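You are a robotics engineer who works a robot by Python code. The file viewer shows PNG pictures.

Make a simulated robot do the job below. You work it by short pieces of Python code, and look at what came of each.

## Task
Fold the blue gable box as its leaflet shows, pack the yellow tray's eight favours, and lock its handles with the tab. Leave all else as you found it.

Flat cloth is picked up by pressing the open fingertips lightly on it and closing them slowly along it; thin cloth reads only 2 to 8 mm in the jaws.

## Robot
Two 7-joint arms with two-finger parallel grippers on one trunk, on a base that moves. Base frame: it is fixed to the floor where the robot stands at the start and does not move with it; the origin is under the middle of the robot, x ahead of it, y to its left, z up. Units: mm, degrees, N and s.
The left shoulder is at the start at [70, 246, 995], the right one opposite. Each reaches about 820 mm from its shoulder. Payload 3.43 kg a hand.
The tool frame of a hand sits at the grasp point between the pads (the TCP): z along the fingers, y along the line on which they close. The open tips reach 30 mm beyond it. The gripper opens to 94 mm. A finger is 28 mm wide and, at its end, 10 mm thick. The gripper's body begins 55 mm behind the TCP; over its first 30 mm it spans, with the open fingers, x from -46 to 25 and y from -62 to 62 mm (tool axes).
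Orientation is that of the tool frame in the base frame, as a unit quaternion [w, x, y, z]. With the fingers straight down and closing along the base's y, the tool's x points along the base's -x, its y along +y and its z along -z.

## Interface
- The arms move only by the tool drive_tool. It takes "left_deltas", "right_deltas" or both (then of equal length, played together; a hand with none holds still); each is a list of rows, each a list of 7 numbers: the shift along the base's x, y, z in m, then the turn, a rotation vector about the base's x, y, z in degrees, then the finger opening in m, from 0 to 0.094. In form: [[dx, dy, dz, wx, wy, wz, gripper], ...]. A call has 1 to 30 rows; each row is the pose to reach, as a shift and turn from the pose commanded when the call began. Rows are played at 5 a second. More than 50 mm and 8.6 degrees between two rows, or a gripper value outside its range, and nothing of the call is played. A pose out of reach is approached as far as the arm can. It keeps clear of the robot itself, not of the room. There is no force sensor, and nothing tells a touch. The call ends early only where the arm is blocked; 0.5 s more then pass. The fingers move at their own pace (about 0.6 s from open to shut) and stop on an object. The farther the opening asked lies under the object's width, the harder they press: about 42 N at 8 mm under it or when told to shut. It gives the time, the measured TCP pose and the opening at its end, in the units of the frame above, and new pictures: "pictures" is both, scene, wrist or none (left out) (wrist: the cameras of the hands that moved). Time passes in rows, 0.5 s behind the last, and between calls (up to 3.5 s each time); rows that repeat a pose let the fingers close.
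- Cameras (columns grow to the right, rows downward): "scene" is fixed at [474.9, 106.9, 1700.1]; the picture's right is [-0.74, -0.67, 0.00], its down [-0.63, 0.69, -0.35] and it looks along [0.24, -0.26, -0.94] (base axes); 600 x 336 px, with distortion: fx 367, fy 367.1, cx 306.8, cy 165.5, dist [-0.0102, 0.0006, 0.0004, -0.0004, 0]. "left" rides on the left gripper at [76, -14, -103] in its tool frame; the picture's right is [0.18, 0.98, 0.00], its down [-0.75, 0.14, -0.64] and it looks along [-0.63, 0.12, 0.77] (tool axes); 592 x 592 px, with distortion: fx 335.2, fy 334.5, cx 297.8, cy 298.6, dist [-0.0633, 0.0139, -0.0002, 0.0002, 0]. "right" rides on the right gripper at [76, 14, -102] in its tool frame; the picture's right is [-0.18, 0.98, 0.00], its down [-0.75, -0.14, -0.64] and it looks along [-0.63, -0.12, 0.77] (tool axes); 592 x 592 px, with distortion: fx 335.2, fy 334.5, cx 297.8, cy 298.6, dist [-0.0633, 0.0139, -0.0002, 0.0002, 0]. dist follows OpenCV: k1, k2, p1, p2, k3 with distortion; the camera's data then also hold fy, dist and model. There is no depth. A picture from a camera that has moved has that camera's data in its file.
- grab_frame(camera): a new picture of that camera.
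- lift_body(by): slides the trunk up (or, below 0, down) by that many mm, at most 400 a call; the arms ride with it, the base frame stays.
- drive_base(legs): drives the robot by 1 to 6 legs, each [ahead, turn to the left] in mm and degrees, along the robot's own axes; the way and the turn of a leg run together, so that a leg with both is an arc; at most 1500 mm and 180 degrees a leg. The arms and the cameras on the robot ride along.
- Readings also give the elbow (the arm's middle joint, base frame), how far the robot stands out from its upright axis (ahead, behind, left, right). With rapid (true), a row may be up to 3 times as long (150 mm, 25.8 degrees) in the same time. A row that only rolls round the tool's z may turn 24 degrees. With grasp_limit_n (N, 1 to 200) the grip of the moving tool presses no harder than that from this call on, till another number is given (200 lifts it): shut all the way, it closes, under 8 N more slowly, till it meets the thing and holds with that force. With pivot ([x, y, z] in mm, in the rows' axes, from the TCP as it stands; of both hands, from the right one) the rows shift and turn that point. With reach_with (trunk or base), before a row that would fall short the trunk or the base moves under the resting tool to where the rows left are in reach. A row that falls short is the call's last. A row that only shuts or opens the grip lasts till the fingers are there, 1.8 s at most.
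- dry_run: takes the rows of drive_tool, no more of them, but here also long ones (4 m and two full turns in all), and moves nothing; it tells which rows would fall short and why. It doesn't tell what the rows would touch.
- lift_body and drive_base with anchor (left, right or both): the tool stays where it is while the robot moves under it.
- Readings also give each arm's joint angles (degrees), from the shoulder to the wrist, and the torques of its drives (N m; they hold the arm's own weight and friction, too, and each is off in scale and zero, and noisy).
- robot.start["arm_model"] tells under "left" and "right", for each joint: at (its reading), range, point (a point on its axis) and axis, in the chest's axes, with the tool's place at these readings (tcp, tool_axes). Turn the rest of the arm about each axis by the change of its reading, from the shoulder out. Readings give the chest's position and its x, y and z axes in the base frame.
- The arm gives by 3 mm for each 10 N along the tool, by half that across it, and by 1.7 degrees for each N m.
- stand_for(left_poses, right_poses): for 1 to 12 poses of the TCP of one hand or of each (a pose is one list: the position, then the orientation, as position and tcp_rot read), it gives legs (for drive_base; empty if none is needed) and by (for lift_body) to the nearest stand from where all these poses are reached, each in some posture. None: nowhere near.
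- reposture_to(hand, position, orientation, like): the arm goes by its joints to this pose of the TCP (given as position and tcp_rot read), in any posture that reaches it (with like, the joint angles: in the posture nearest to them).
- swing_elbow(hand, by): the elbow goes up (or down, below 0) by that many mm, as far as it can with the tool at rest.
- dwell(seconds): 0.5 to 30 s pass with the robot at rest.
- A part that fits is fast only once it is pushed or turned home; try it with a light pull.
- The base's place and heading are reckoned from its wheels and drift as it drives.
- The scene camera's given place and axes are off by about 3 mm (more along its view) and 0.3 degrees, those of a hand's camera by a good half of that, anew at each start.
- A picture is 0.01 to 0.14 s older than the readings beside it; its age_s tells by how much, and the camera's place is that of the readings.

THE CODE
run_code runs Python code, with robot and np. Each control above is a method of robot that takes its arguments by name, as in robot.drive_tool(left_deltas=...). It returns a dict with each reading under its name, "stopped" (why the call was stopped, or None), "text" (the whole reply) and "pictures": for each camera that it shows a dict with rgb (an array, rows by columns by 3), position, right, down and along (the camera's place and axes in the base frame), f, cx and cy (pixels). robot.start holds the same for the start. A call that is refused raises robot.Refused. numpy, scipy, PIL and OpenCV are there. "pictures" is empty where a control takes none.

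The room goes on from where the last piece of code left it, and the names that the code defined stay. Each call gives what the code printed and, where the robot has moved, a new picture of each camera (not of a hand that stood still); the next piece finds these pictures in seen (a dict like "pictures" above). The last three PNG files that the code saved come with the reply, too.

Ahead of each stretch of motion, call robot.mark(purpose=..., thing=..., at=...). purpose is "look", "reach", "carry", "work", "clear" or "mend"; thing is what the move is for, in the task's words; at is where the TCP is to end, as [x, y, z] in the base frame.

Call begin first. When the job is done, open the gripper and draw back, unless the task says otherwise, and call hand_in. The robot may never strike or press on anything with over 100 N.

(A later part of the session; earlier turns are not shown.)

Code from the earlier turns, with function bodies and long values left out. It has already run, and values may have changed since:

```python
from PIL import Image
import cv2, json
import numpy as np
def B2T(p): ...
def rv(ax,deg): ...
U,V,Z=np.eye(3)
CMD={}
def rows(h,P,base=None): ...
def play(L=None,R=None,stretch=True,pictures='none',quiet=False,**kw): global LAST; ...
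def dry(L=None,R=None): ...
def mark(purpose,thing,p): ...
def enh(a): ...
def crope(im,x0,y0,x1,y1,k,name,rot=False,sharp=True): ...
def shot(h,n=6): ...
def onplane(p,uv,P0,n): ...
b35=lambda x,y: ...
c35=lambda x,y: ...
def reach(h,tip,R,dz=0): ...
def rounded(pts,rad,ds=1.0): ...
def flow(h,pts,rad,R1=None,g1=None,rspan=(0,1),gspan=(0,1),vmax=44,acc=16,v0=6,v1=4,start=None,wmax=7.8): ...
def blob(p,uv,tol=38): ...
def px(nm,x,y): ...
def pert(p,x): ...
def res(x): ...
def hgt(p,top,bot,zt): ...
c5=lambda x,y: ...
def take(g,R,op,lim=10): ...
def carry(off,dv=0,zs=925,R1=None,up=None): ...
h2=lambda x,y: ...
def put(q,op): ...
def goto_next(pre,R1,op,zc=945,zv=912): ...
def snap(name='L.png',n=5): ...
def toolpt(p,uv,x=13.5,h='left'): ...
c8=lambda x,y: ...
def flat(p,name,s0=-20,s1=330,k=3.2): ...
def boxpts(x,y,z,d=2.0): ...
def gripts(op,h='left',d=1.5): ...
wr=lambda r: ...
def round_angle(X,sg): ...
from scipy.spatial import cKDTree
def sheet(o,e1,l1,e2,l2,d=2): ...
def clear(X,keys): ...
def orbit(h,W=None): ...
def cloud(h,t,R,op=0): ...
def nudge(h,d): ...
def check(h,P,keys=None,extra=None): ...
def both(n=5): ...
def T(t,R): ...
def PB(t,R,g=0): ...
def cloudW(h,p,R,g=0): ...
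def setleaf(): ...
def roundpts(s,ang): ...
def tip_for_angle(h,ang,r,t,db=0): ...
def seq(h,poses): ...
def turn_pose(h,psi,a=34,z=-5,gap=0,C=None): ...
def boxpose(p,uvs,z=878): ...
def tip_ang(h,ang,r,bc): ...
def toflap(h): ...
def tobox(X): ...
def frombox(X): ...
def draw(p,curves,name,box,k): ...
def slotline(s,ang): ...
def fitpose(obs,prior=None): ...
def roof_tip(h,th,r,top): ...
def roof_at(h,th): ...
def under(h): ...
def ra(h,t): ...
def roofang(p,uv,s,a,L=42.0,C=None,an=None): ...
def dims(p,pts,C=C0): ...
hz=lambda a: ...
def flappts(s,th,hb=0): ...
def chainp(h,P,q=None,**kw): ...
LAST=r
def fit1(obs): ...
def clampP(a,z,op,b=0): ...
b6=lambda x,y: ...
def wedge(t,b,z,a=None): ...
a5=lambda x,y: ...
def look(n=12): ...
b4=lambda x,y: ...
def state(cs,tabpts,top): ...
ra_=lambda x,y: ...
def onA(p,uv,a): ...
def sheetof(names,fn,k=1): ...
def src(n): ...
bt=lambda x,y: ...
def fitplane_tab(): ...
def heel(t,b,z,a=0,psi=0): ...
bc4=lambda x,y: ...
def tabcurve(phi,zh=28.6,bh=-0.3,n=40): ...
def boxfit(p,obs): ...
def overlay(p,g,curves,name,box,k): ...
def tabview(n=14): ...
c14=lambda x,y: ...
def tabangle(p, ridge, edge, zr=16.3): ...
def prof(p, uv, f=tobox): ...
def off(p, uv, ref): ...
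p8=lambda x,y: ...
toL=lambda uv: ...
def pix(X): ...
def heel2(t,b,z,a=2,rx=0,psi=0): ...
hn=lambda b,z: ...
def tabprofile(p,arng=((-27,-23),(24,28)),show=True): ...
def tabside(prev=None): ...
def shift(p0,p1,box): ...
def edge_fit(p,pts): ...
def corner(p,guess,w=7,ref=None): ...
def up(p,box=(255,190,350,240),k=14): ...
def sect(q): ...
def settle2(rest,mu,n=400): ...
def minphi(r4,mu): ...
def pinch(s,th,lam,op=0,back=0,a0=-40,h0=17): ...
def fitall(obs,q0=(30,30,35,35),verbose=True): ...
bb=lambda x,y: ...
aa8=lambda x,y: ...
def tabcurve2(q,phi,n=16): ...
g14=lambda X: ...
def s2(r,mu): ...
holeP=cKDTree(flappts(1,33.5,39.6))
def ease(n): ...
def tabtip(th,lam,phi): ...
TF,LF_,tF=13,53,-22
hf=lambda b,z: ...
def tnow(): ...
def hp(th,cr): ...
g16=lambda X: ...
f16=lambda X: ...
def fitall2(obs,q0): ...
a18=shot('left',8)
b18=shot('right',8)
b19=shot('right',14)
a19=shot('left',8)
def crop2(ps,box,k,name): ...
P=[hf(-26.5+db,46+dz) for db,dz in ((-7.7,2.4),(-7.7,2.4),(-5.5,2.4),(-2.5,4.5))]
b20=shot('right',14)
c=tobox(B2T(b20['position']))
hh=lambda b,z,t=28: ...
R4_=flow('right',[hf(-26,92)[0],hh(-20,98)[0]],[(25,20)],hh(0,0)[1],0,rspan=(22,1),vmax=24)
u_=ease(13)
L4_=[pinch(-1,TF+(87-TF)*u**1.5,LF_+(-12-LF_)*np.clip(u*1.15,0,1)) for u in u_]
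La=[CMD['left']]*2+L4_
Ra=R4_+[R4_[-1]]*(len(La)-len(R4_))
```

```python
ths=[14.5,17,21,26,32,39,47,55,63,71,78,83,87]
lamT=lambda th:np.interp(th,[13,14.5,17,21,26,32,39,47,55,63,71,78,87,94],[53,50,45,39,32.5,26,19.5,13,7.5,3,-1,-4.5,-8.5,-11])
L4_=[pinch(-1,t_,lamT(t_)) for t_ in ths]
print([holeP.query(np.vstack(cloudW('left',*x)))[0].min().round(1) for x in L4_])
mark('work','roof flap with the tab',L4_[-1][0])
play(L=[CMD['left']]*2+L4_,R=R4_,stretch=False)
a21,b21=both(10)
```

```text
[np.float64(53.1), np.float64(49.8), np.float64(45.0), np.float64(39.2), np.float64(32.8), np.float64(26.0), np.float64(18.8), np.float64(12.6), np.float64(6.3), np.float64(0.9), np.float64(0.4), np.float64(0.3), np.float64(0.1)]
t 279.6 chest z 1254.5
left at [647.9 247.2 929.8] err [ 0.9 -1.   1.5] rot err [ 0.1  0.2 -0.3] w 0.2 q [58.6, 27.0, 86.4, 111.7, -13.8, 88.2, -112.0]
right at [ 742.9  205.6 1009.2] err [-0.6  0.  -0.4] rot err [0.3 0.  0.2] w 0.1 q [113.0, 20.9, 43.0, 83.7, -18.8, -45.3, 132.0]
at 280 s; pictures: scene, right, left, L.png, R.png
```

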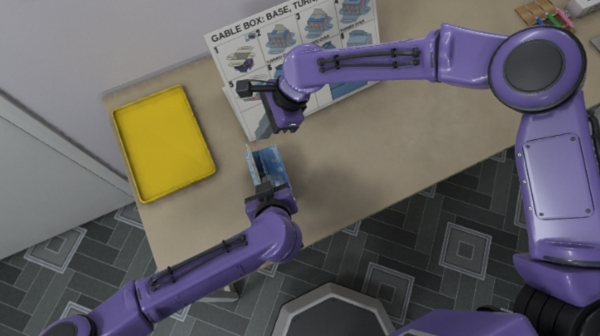

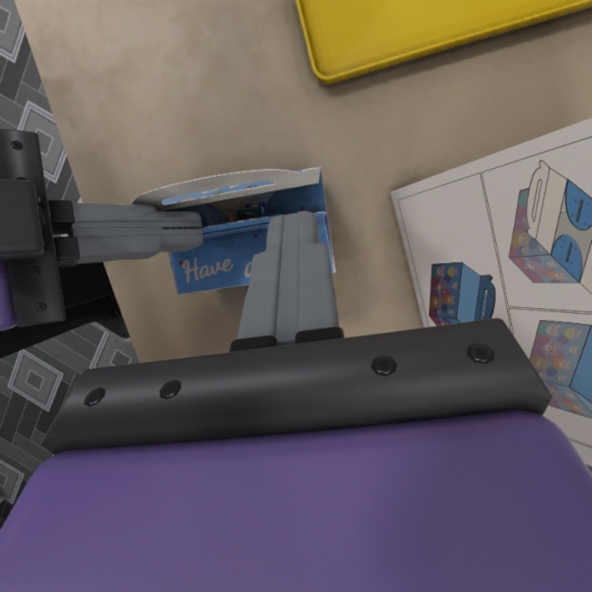

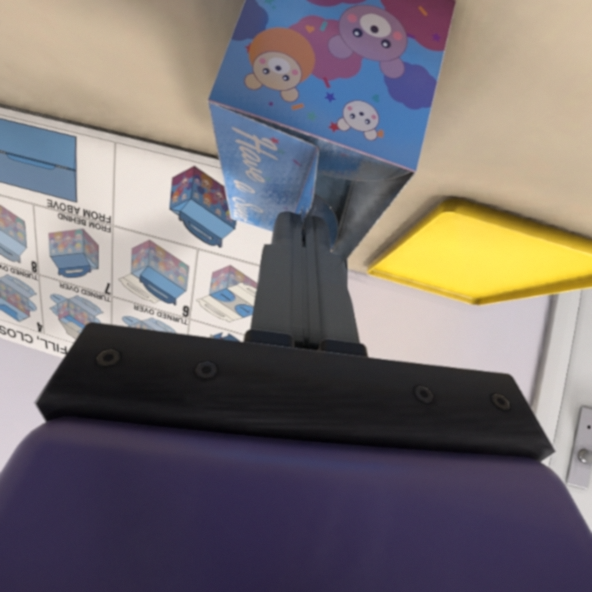

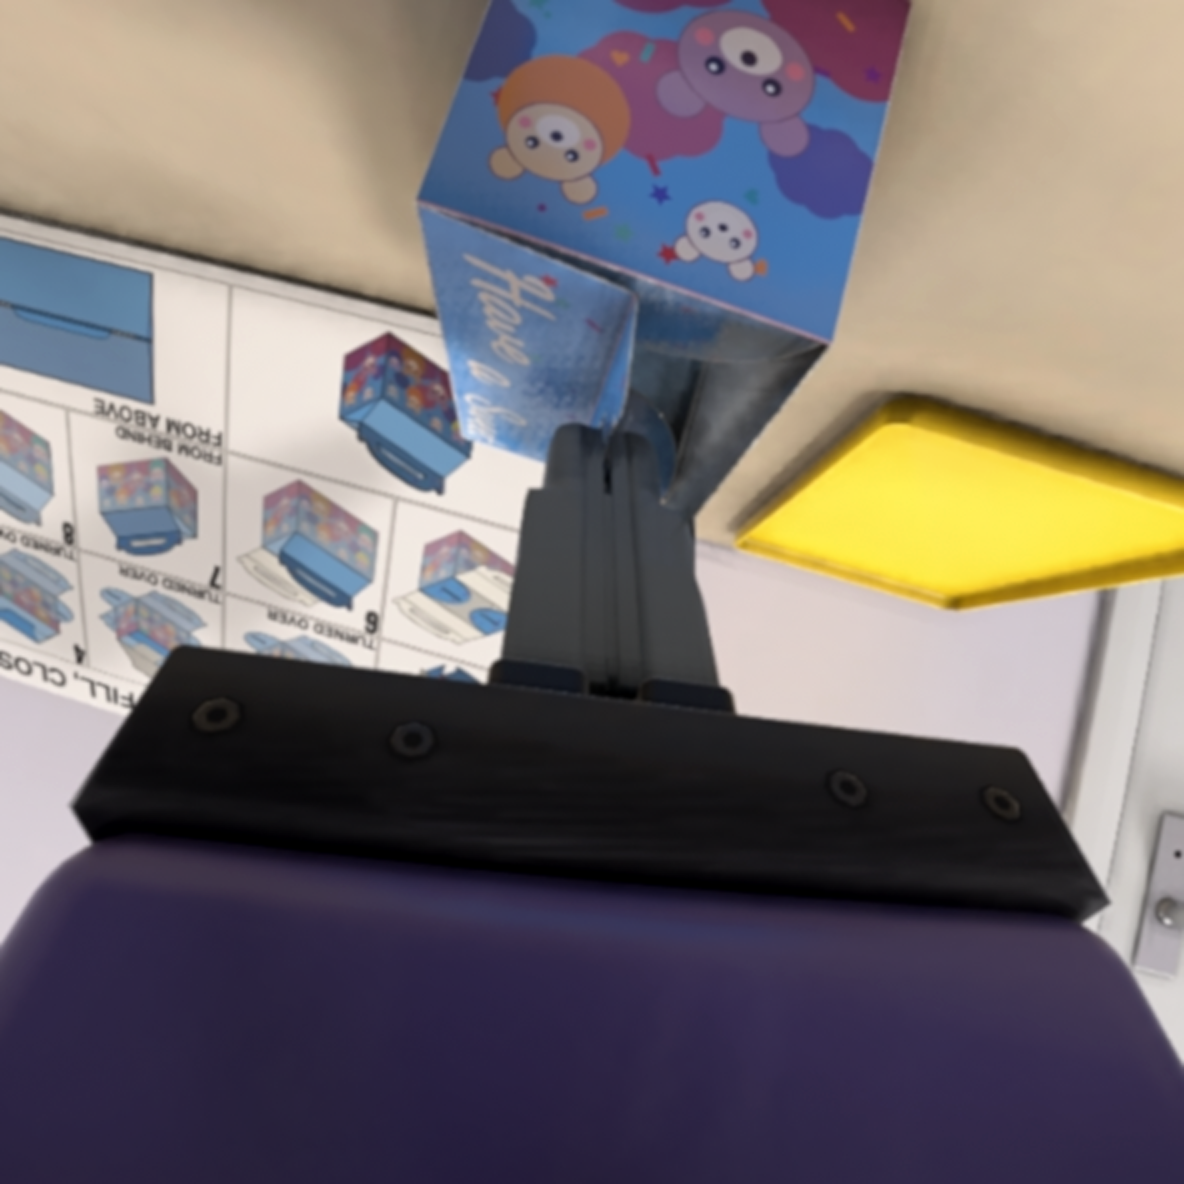

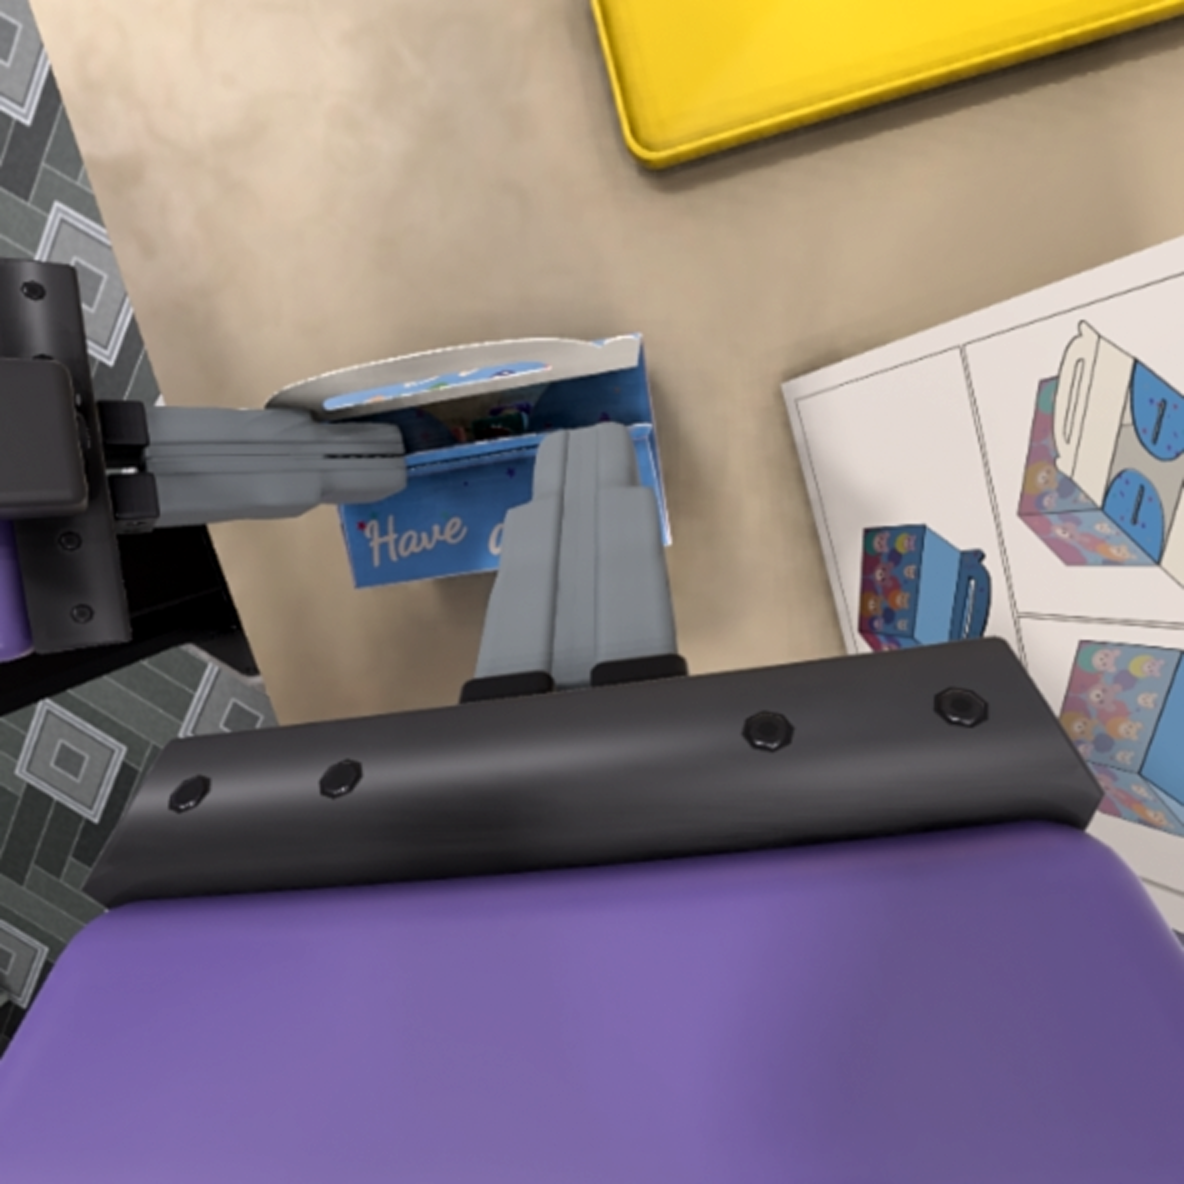

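```python
def nearflap(ang,s=-1): t=np.radians(ang);r=np.r_[np.arange(4,46,5),np.arange(46,56.1,1.5)];return np.array([[s*(63.6-x*np.sin(t)),w*wr(x),x*np.cos(t)] for x in r for w in (1,-1)])
x,e,f,g=boxfit(a21,[([-63.8,-38.8,0],h2(418,202)),([-63.8,38.8,0],h2(833,341)),([63.8,-38.8,0],h2(468,440))]);print(x.round(1),e)
print('ridge',f(onplane(a21,h2(637,296),g([-60.7,0,0]),rv(Z,x[3]).apply(U))).round(1),'cam',f(B2T(a21['position'])).round())
overlay(a21,g,[(nearflap(an,s),c) for s in (-1,1) for an,c in ((90,(0,200,0)),(100,(255,255,0)),(110,(255,0,0)))],'a.png',(200,90,430,260),6)
crope(b21['rgb'],160,155,345,300,7,'b.png');crope(a21['rgb'],200,90,330,170,10,'c.png',rot=True)
print(LAST['left_joint torques'])
```

```text
[696.3 234.  879.9  -5. ] 3.0
ridge [-60.7   2.3   2.2] cam [-174.   -1.   70.]
[12.78, -0.69, 8.27, 4.92, -0.97, -0.44, 0.06]
at 280 s; pictures: a.png, b.png, c.png
```

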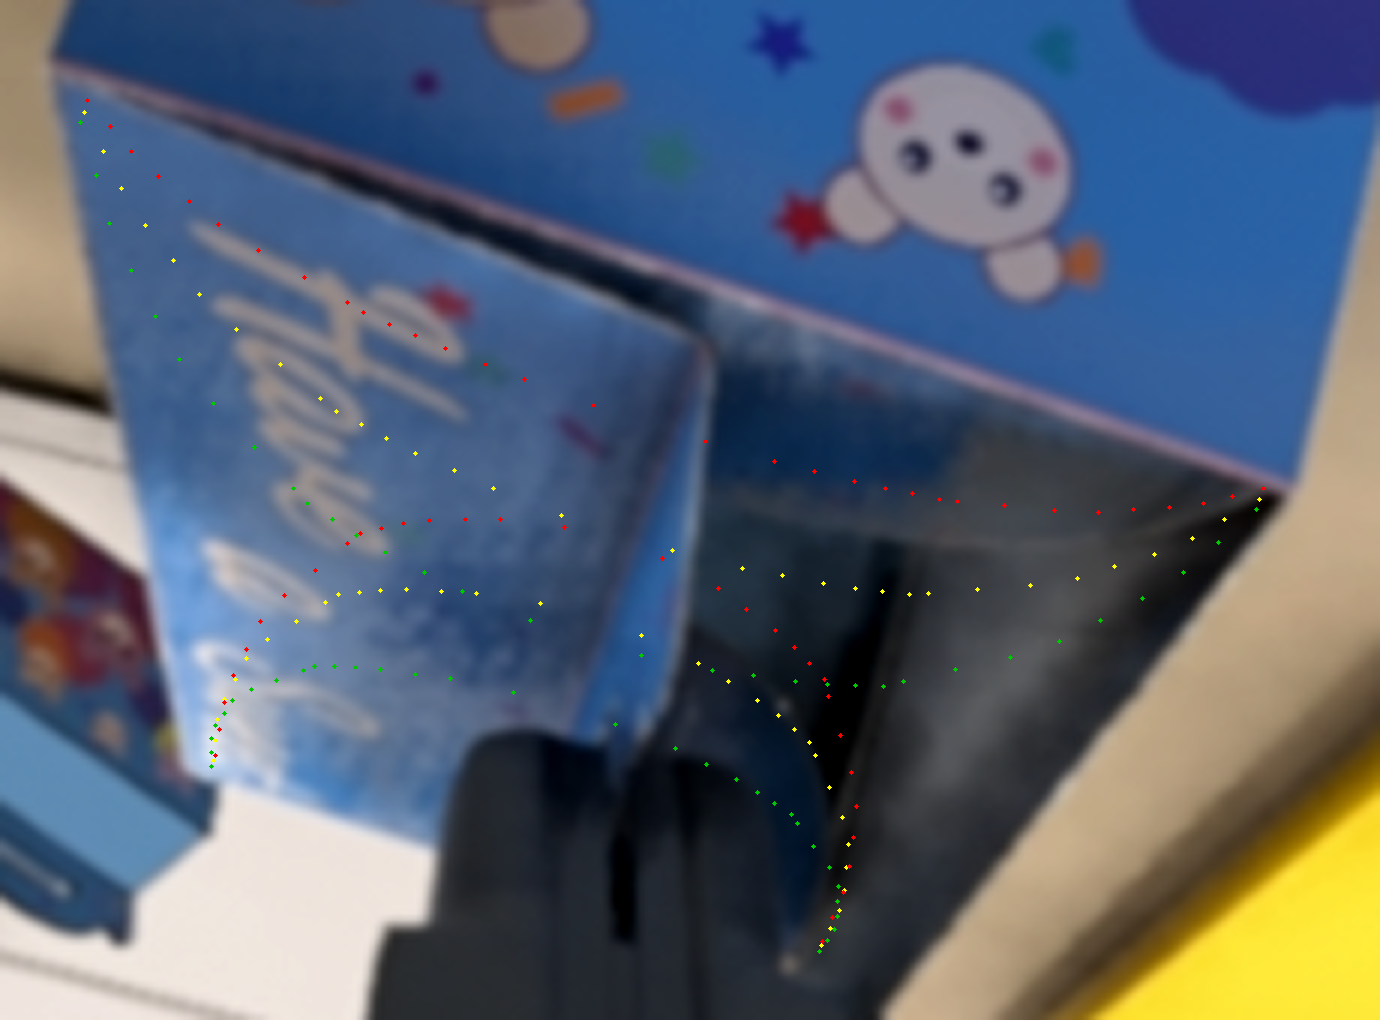

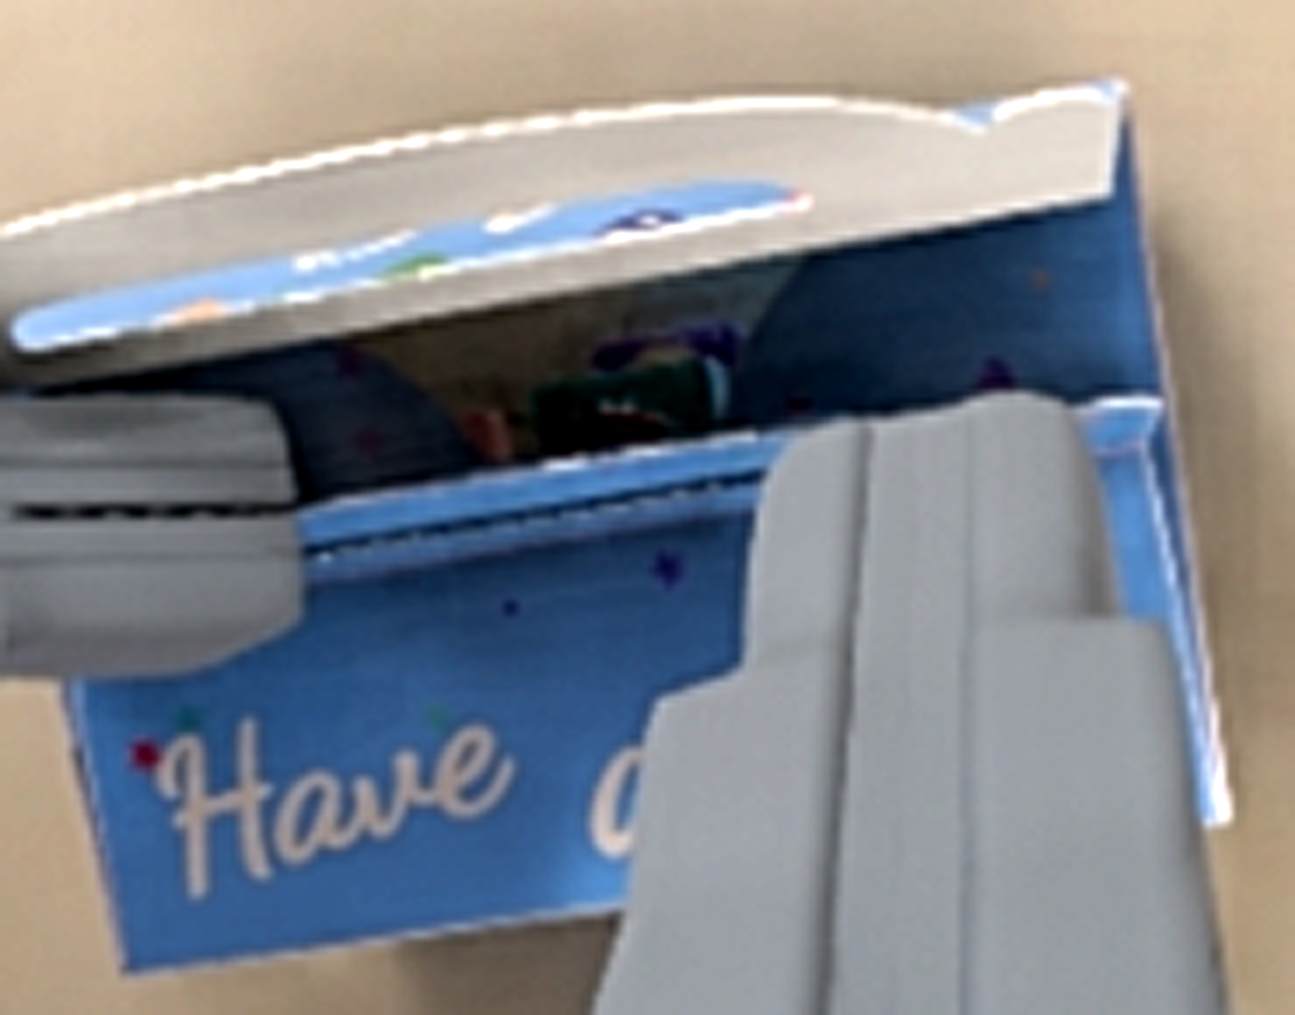

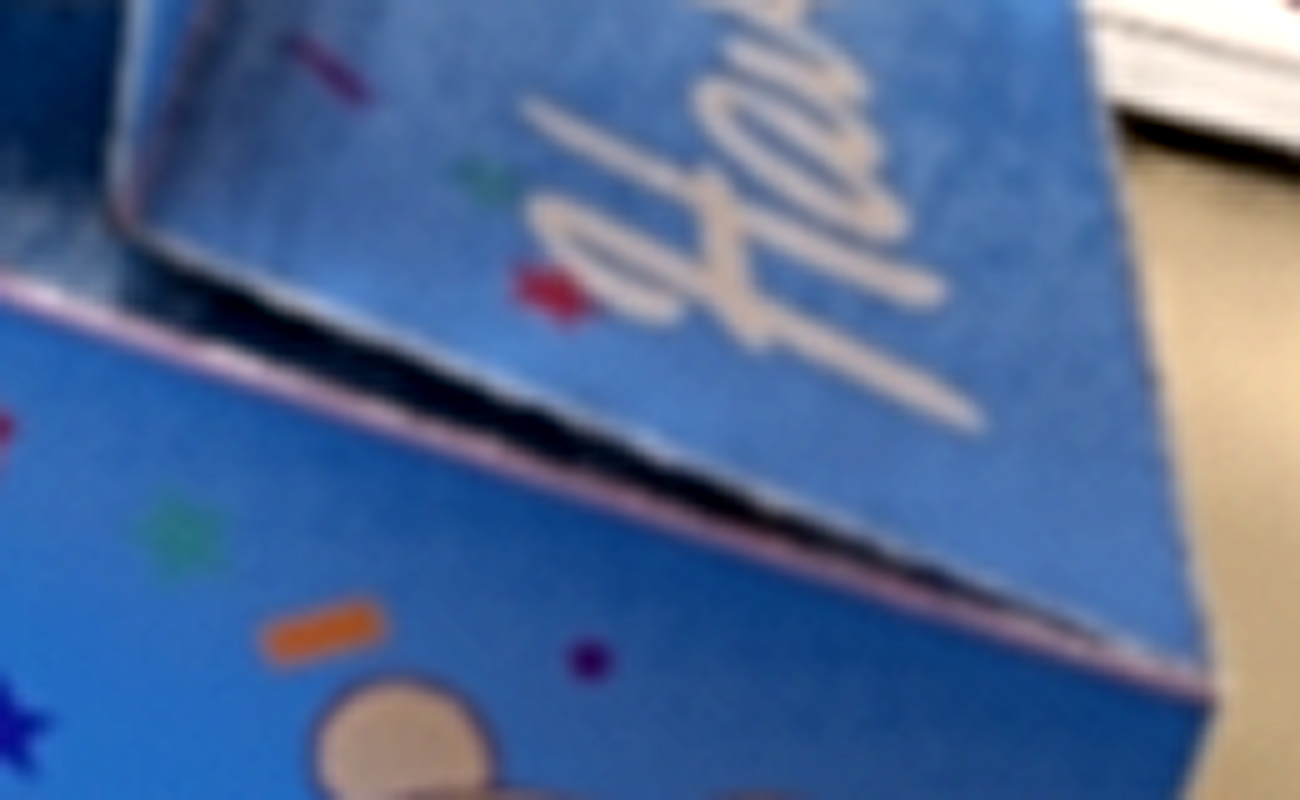

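```python
P=[pinch(-1,88.5,-9),pinch(-1,90,-9.5),pinch(-1,90,-9.5)]
mark('work','roof flap with the tab',P[-1][0])
play(L=P)
a22=shot('left',8);b22=shot('right',8);print(LAST['left_joint torques'])
crope(b22['rgb'],160,155,345,300,7,'b.png');crope(a22['rgb'],200,90,430,260,6,'a.png')
r=robot.dwell(seconds=3);print(r['time_s']);b22b=shot('right',8);crope(b22b['rgb'],160,155,345,300,7,'c.png')
```

```text
t 280.2 chest z 1254.5
left at [647.2 247.2 927.2] err [ 0.  -1.8  1.2] rot err [ 0.3  0.1 -0.3] w 0.2 q [58.1, 27.4, 86.5, 111.8, -14.0, 87.1, -111.1]
[12.84, -0.02, 8.24, 4.62, -0.86, -0.38, 0.03]
283.2
at 283 s; pictures: scene, b.png, a.png, c.png
```

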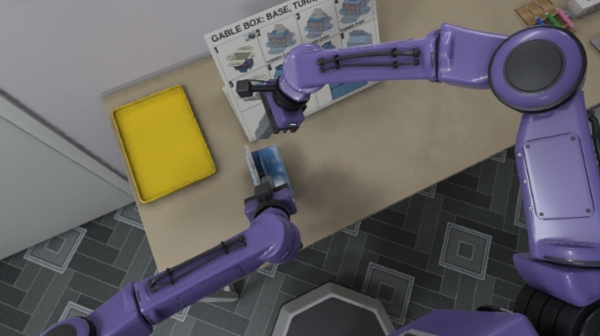

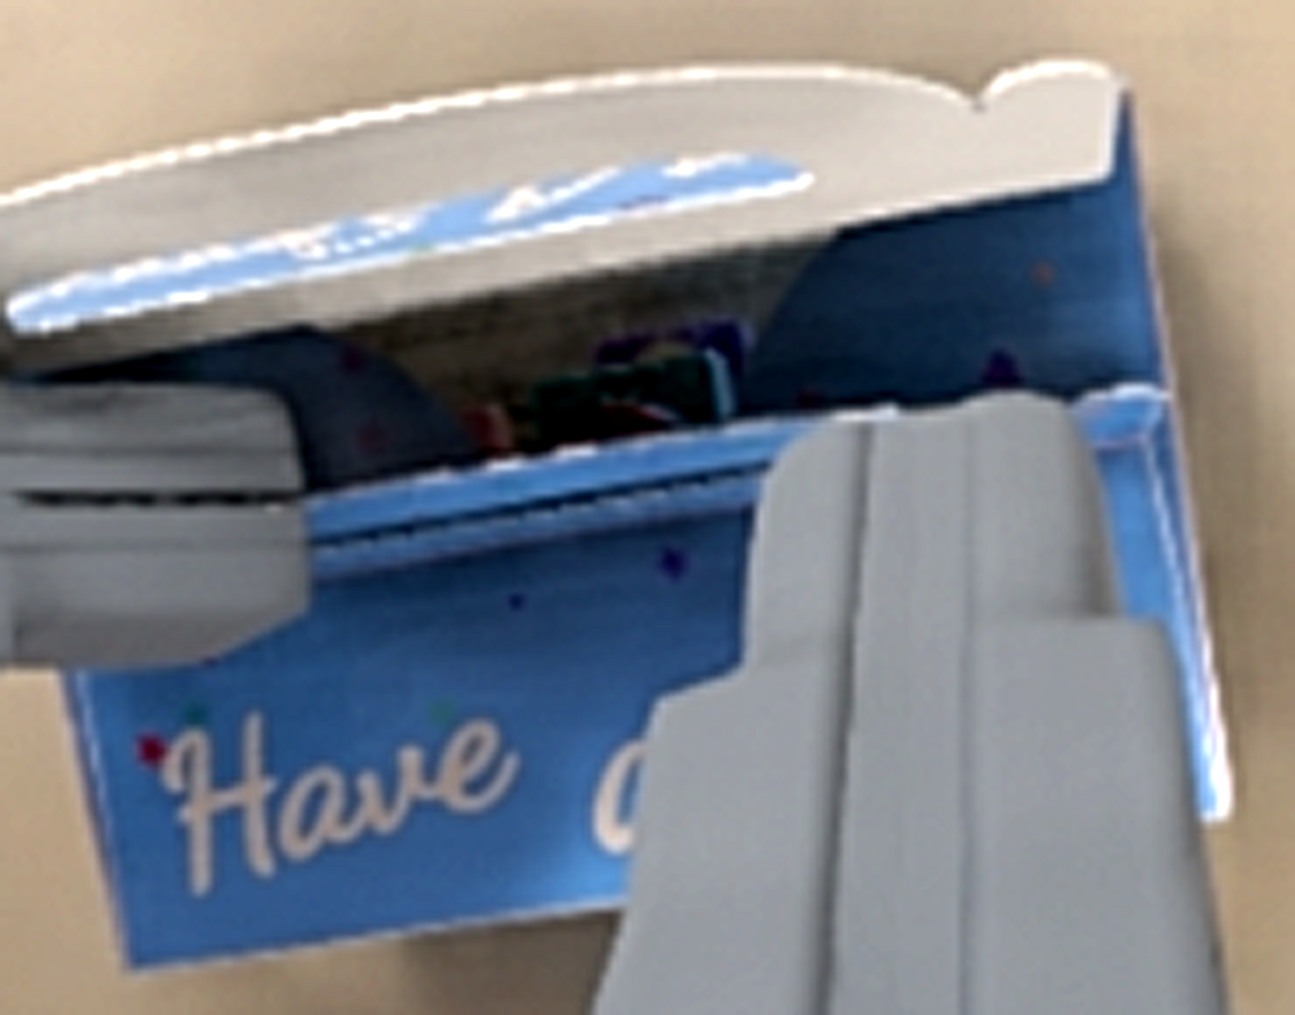

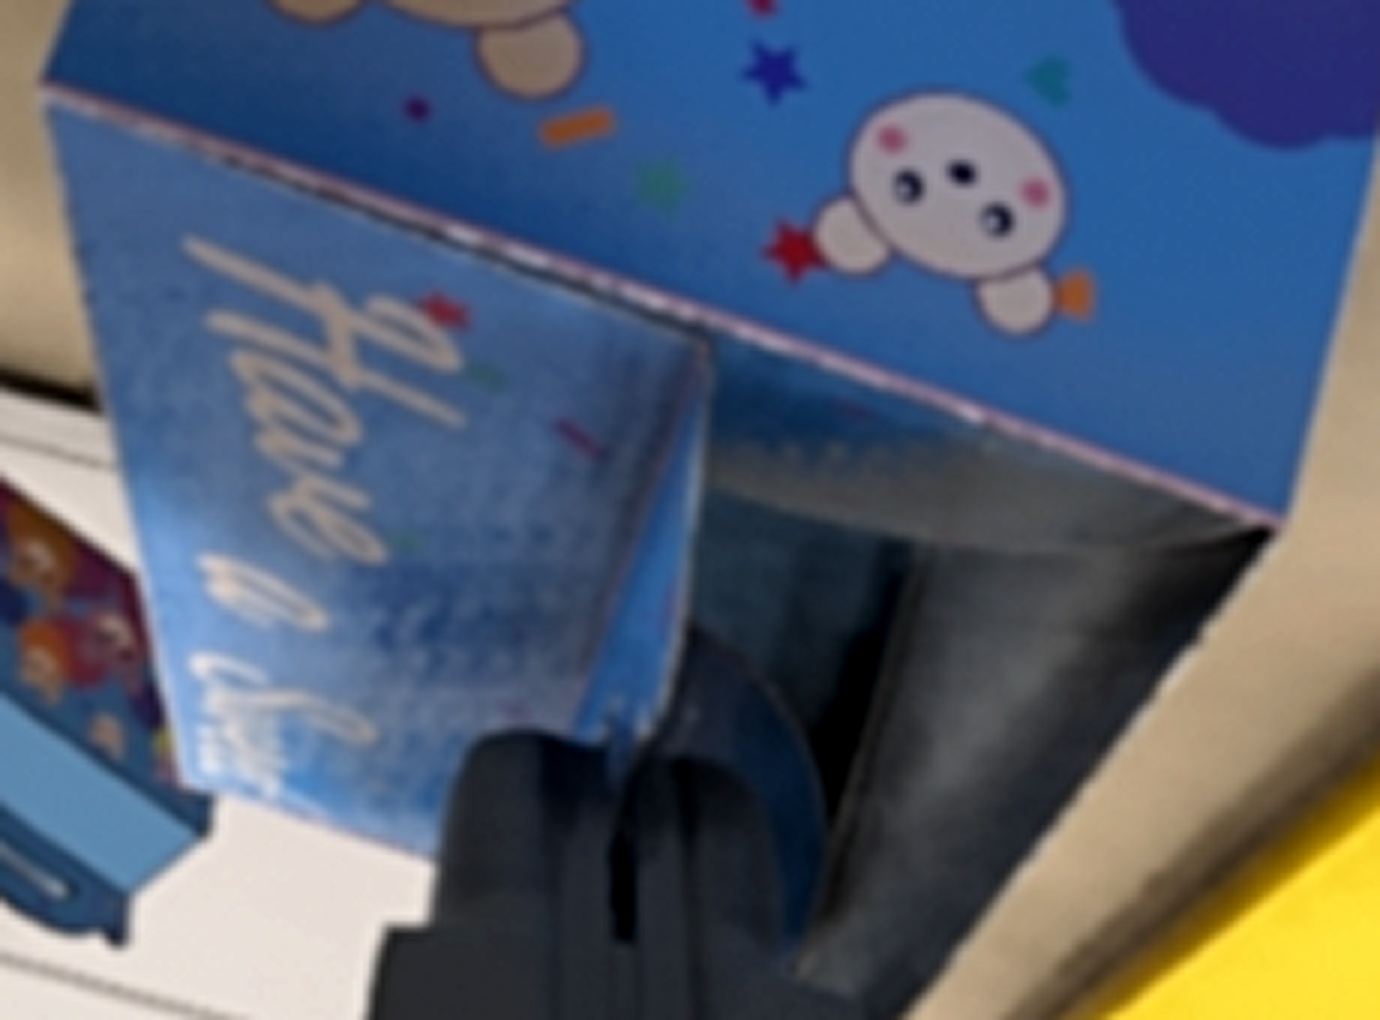

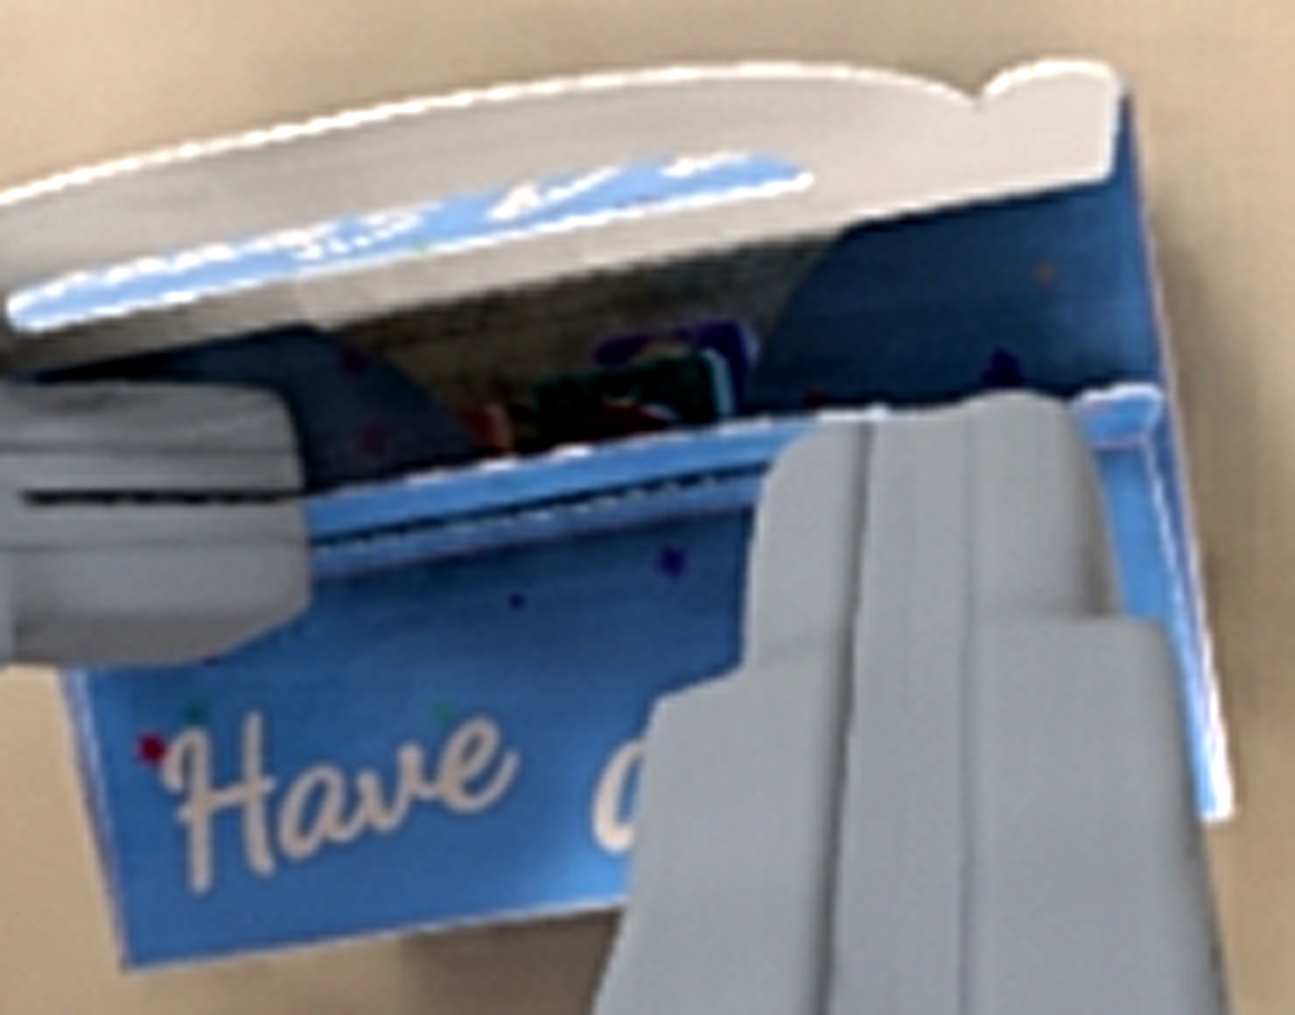

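```python
import time
pl,pr=both(6)
print(CMD['left'][0],CMD['left'][2],CMD['right'][0],CMD['right'][2])
print(LAST['text'])
```

```text
[647.1 249.  926. ] 0 [ 743.6  205.5 1009.6] 0.0
time_s: 280.2
left_position: [692.7, -9.6, 927.2]
left_tcp_rot: [0.352, 0.189, 0.902, -0.162]
left_width: 0.2
left_joint angles: [58.1, 27.4, 86.5, 111.8, -14.0, 87.1, -111.1]
left_joint torques: [12.84, -0.02, 8.24, 4.62, -0.86, -0.38, 0.03]
left_elbow: [666.2, 394.1, 1108.7]
right_position: [766.2, -83.8, 1009.2]
right_tcp_rot: [-0.128, 0.827, 0.507, 0.208]
right_width: 0.1
right_joint angles: [113.0, 20.9, 43.0, 83.7, -18.8, -45.3, 132.0]
right_joint torques: [16.72, 0.42, 6.98, -5.53, 0.24, 0.31, 0.07]
right_elbow: [446.4, -255.2, 1343.2]
left joints allow a turn about the tool's z of: [140.0, -230.0]
trunk travel left (down, up): [-836.0, 4.0]
robot x, y, heading: [256.4, 171.2, -21.5]
stands out: [617.0, 272.0, 412.0, 409.0]
chest position: [259.0, 175.4, 1254.5]
chest axes: [[0.9295, -0.3689, 0.0], [0.3689, 0.9295, 0.0], [0.0, 0.0, 1.0]]
at 283 s; pictures: L.png, R.png
```

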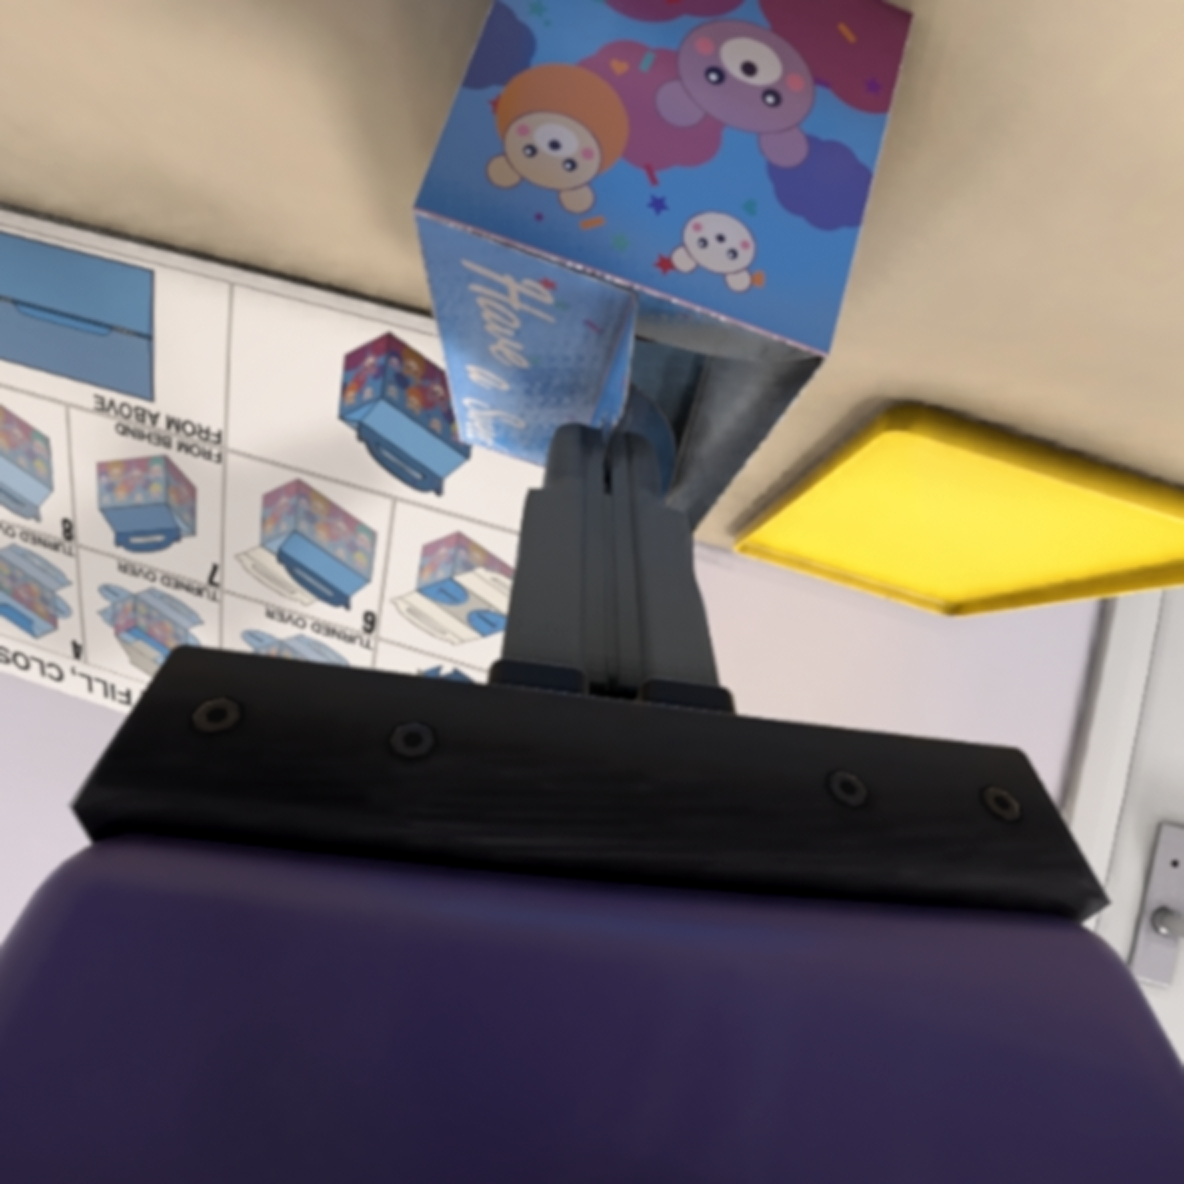

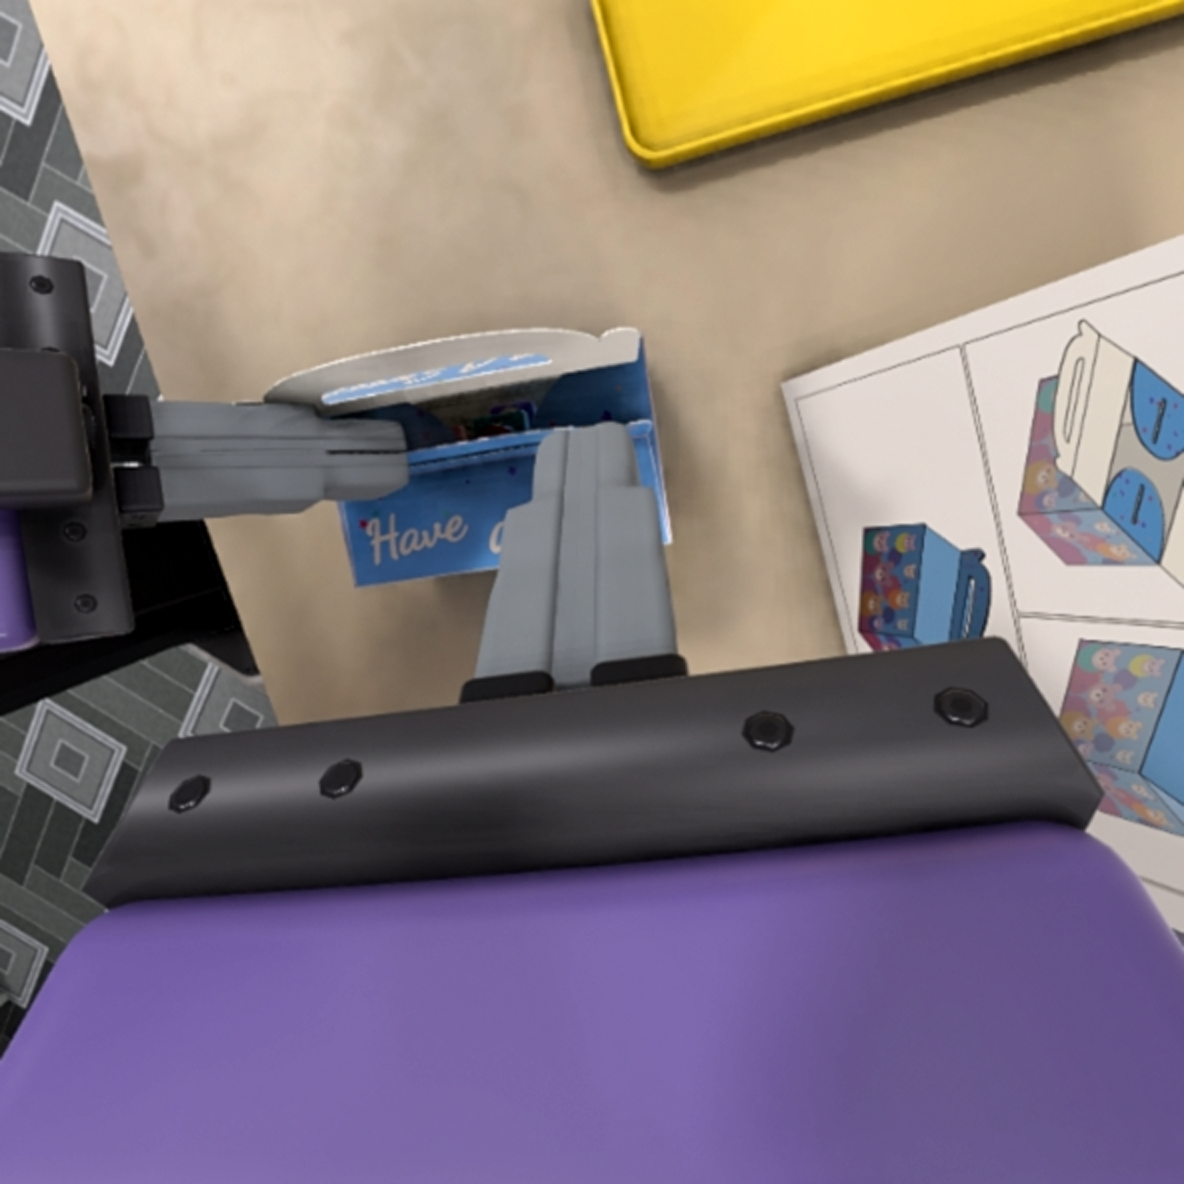

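```python
pl0,pr0=pl,pr
P=[pinch(-1,90+4*t,-9.5-1.5*t) for t in ease(3)]
dry(L=P)
mark('work','blue gable box: crease the tab roof',P[-1][0])
play(L=P)
pl,pr=both(5)
print(LAST['left_joint torques'])
crop2([pr0,pr],(130,150,350,300),5,'cR.png')
crop2([pl0,pl],(200,90,420,280),4,'cL.png')
```

```text
left 3 every row is in reach
t 284.2 chest z 1254.5
left at [648.5 248.5 923.9] err [ 1.2 -1.7  1. ] rot err [ 0.4 -0.  -0.2] w 0.2 q [57.2, 28.2, 86.9, 111.9, -13.9, 84.9, -109.7]
[11.02, -0.8, 6.99, 4.72, -0.44, -0.37, 0.05]
at 284 s; pictures: scene, left, R.png, cR.png, cL.png
```

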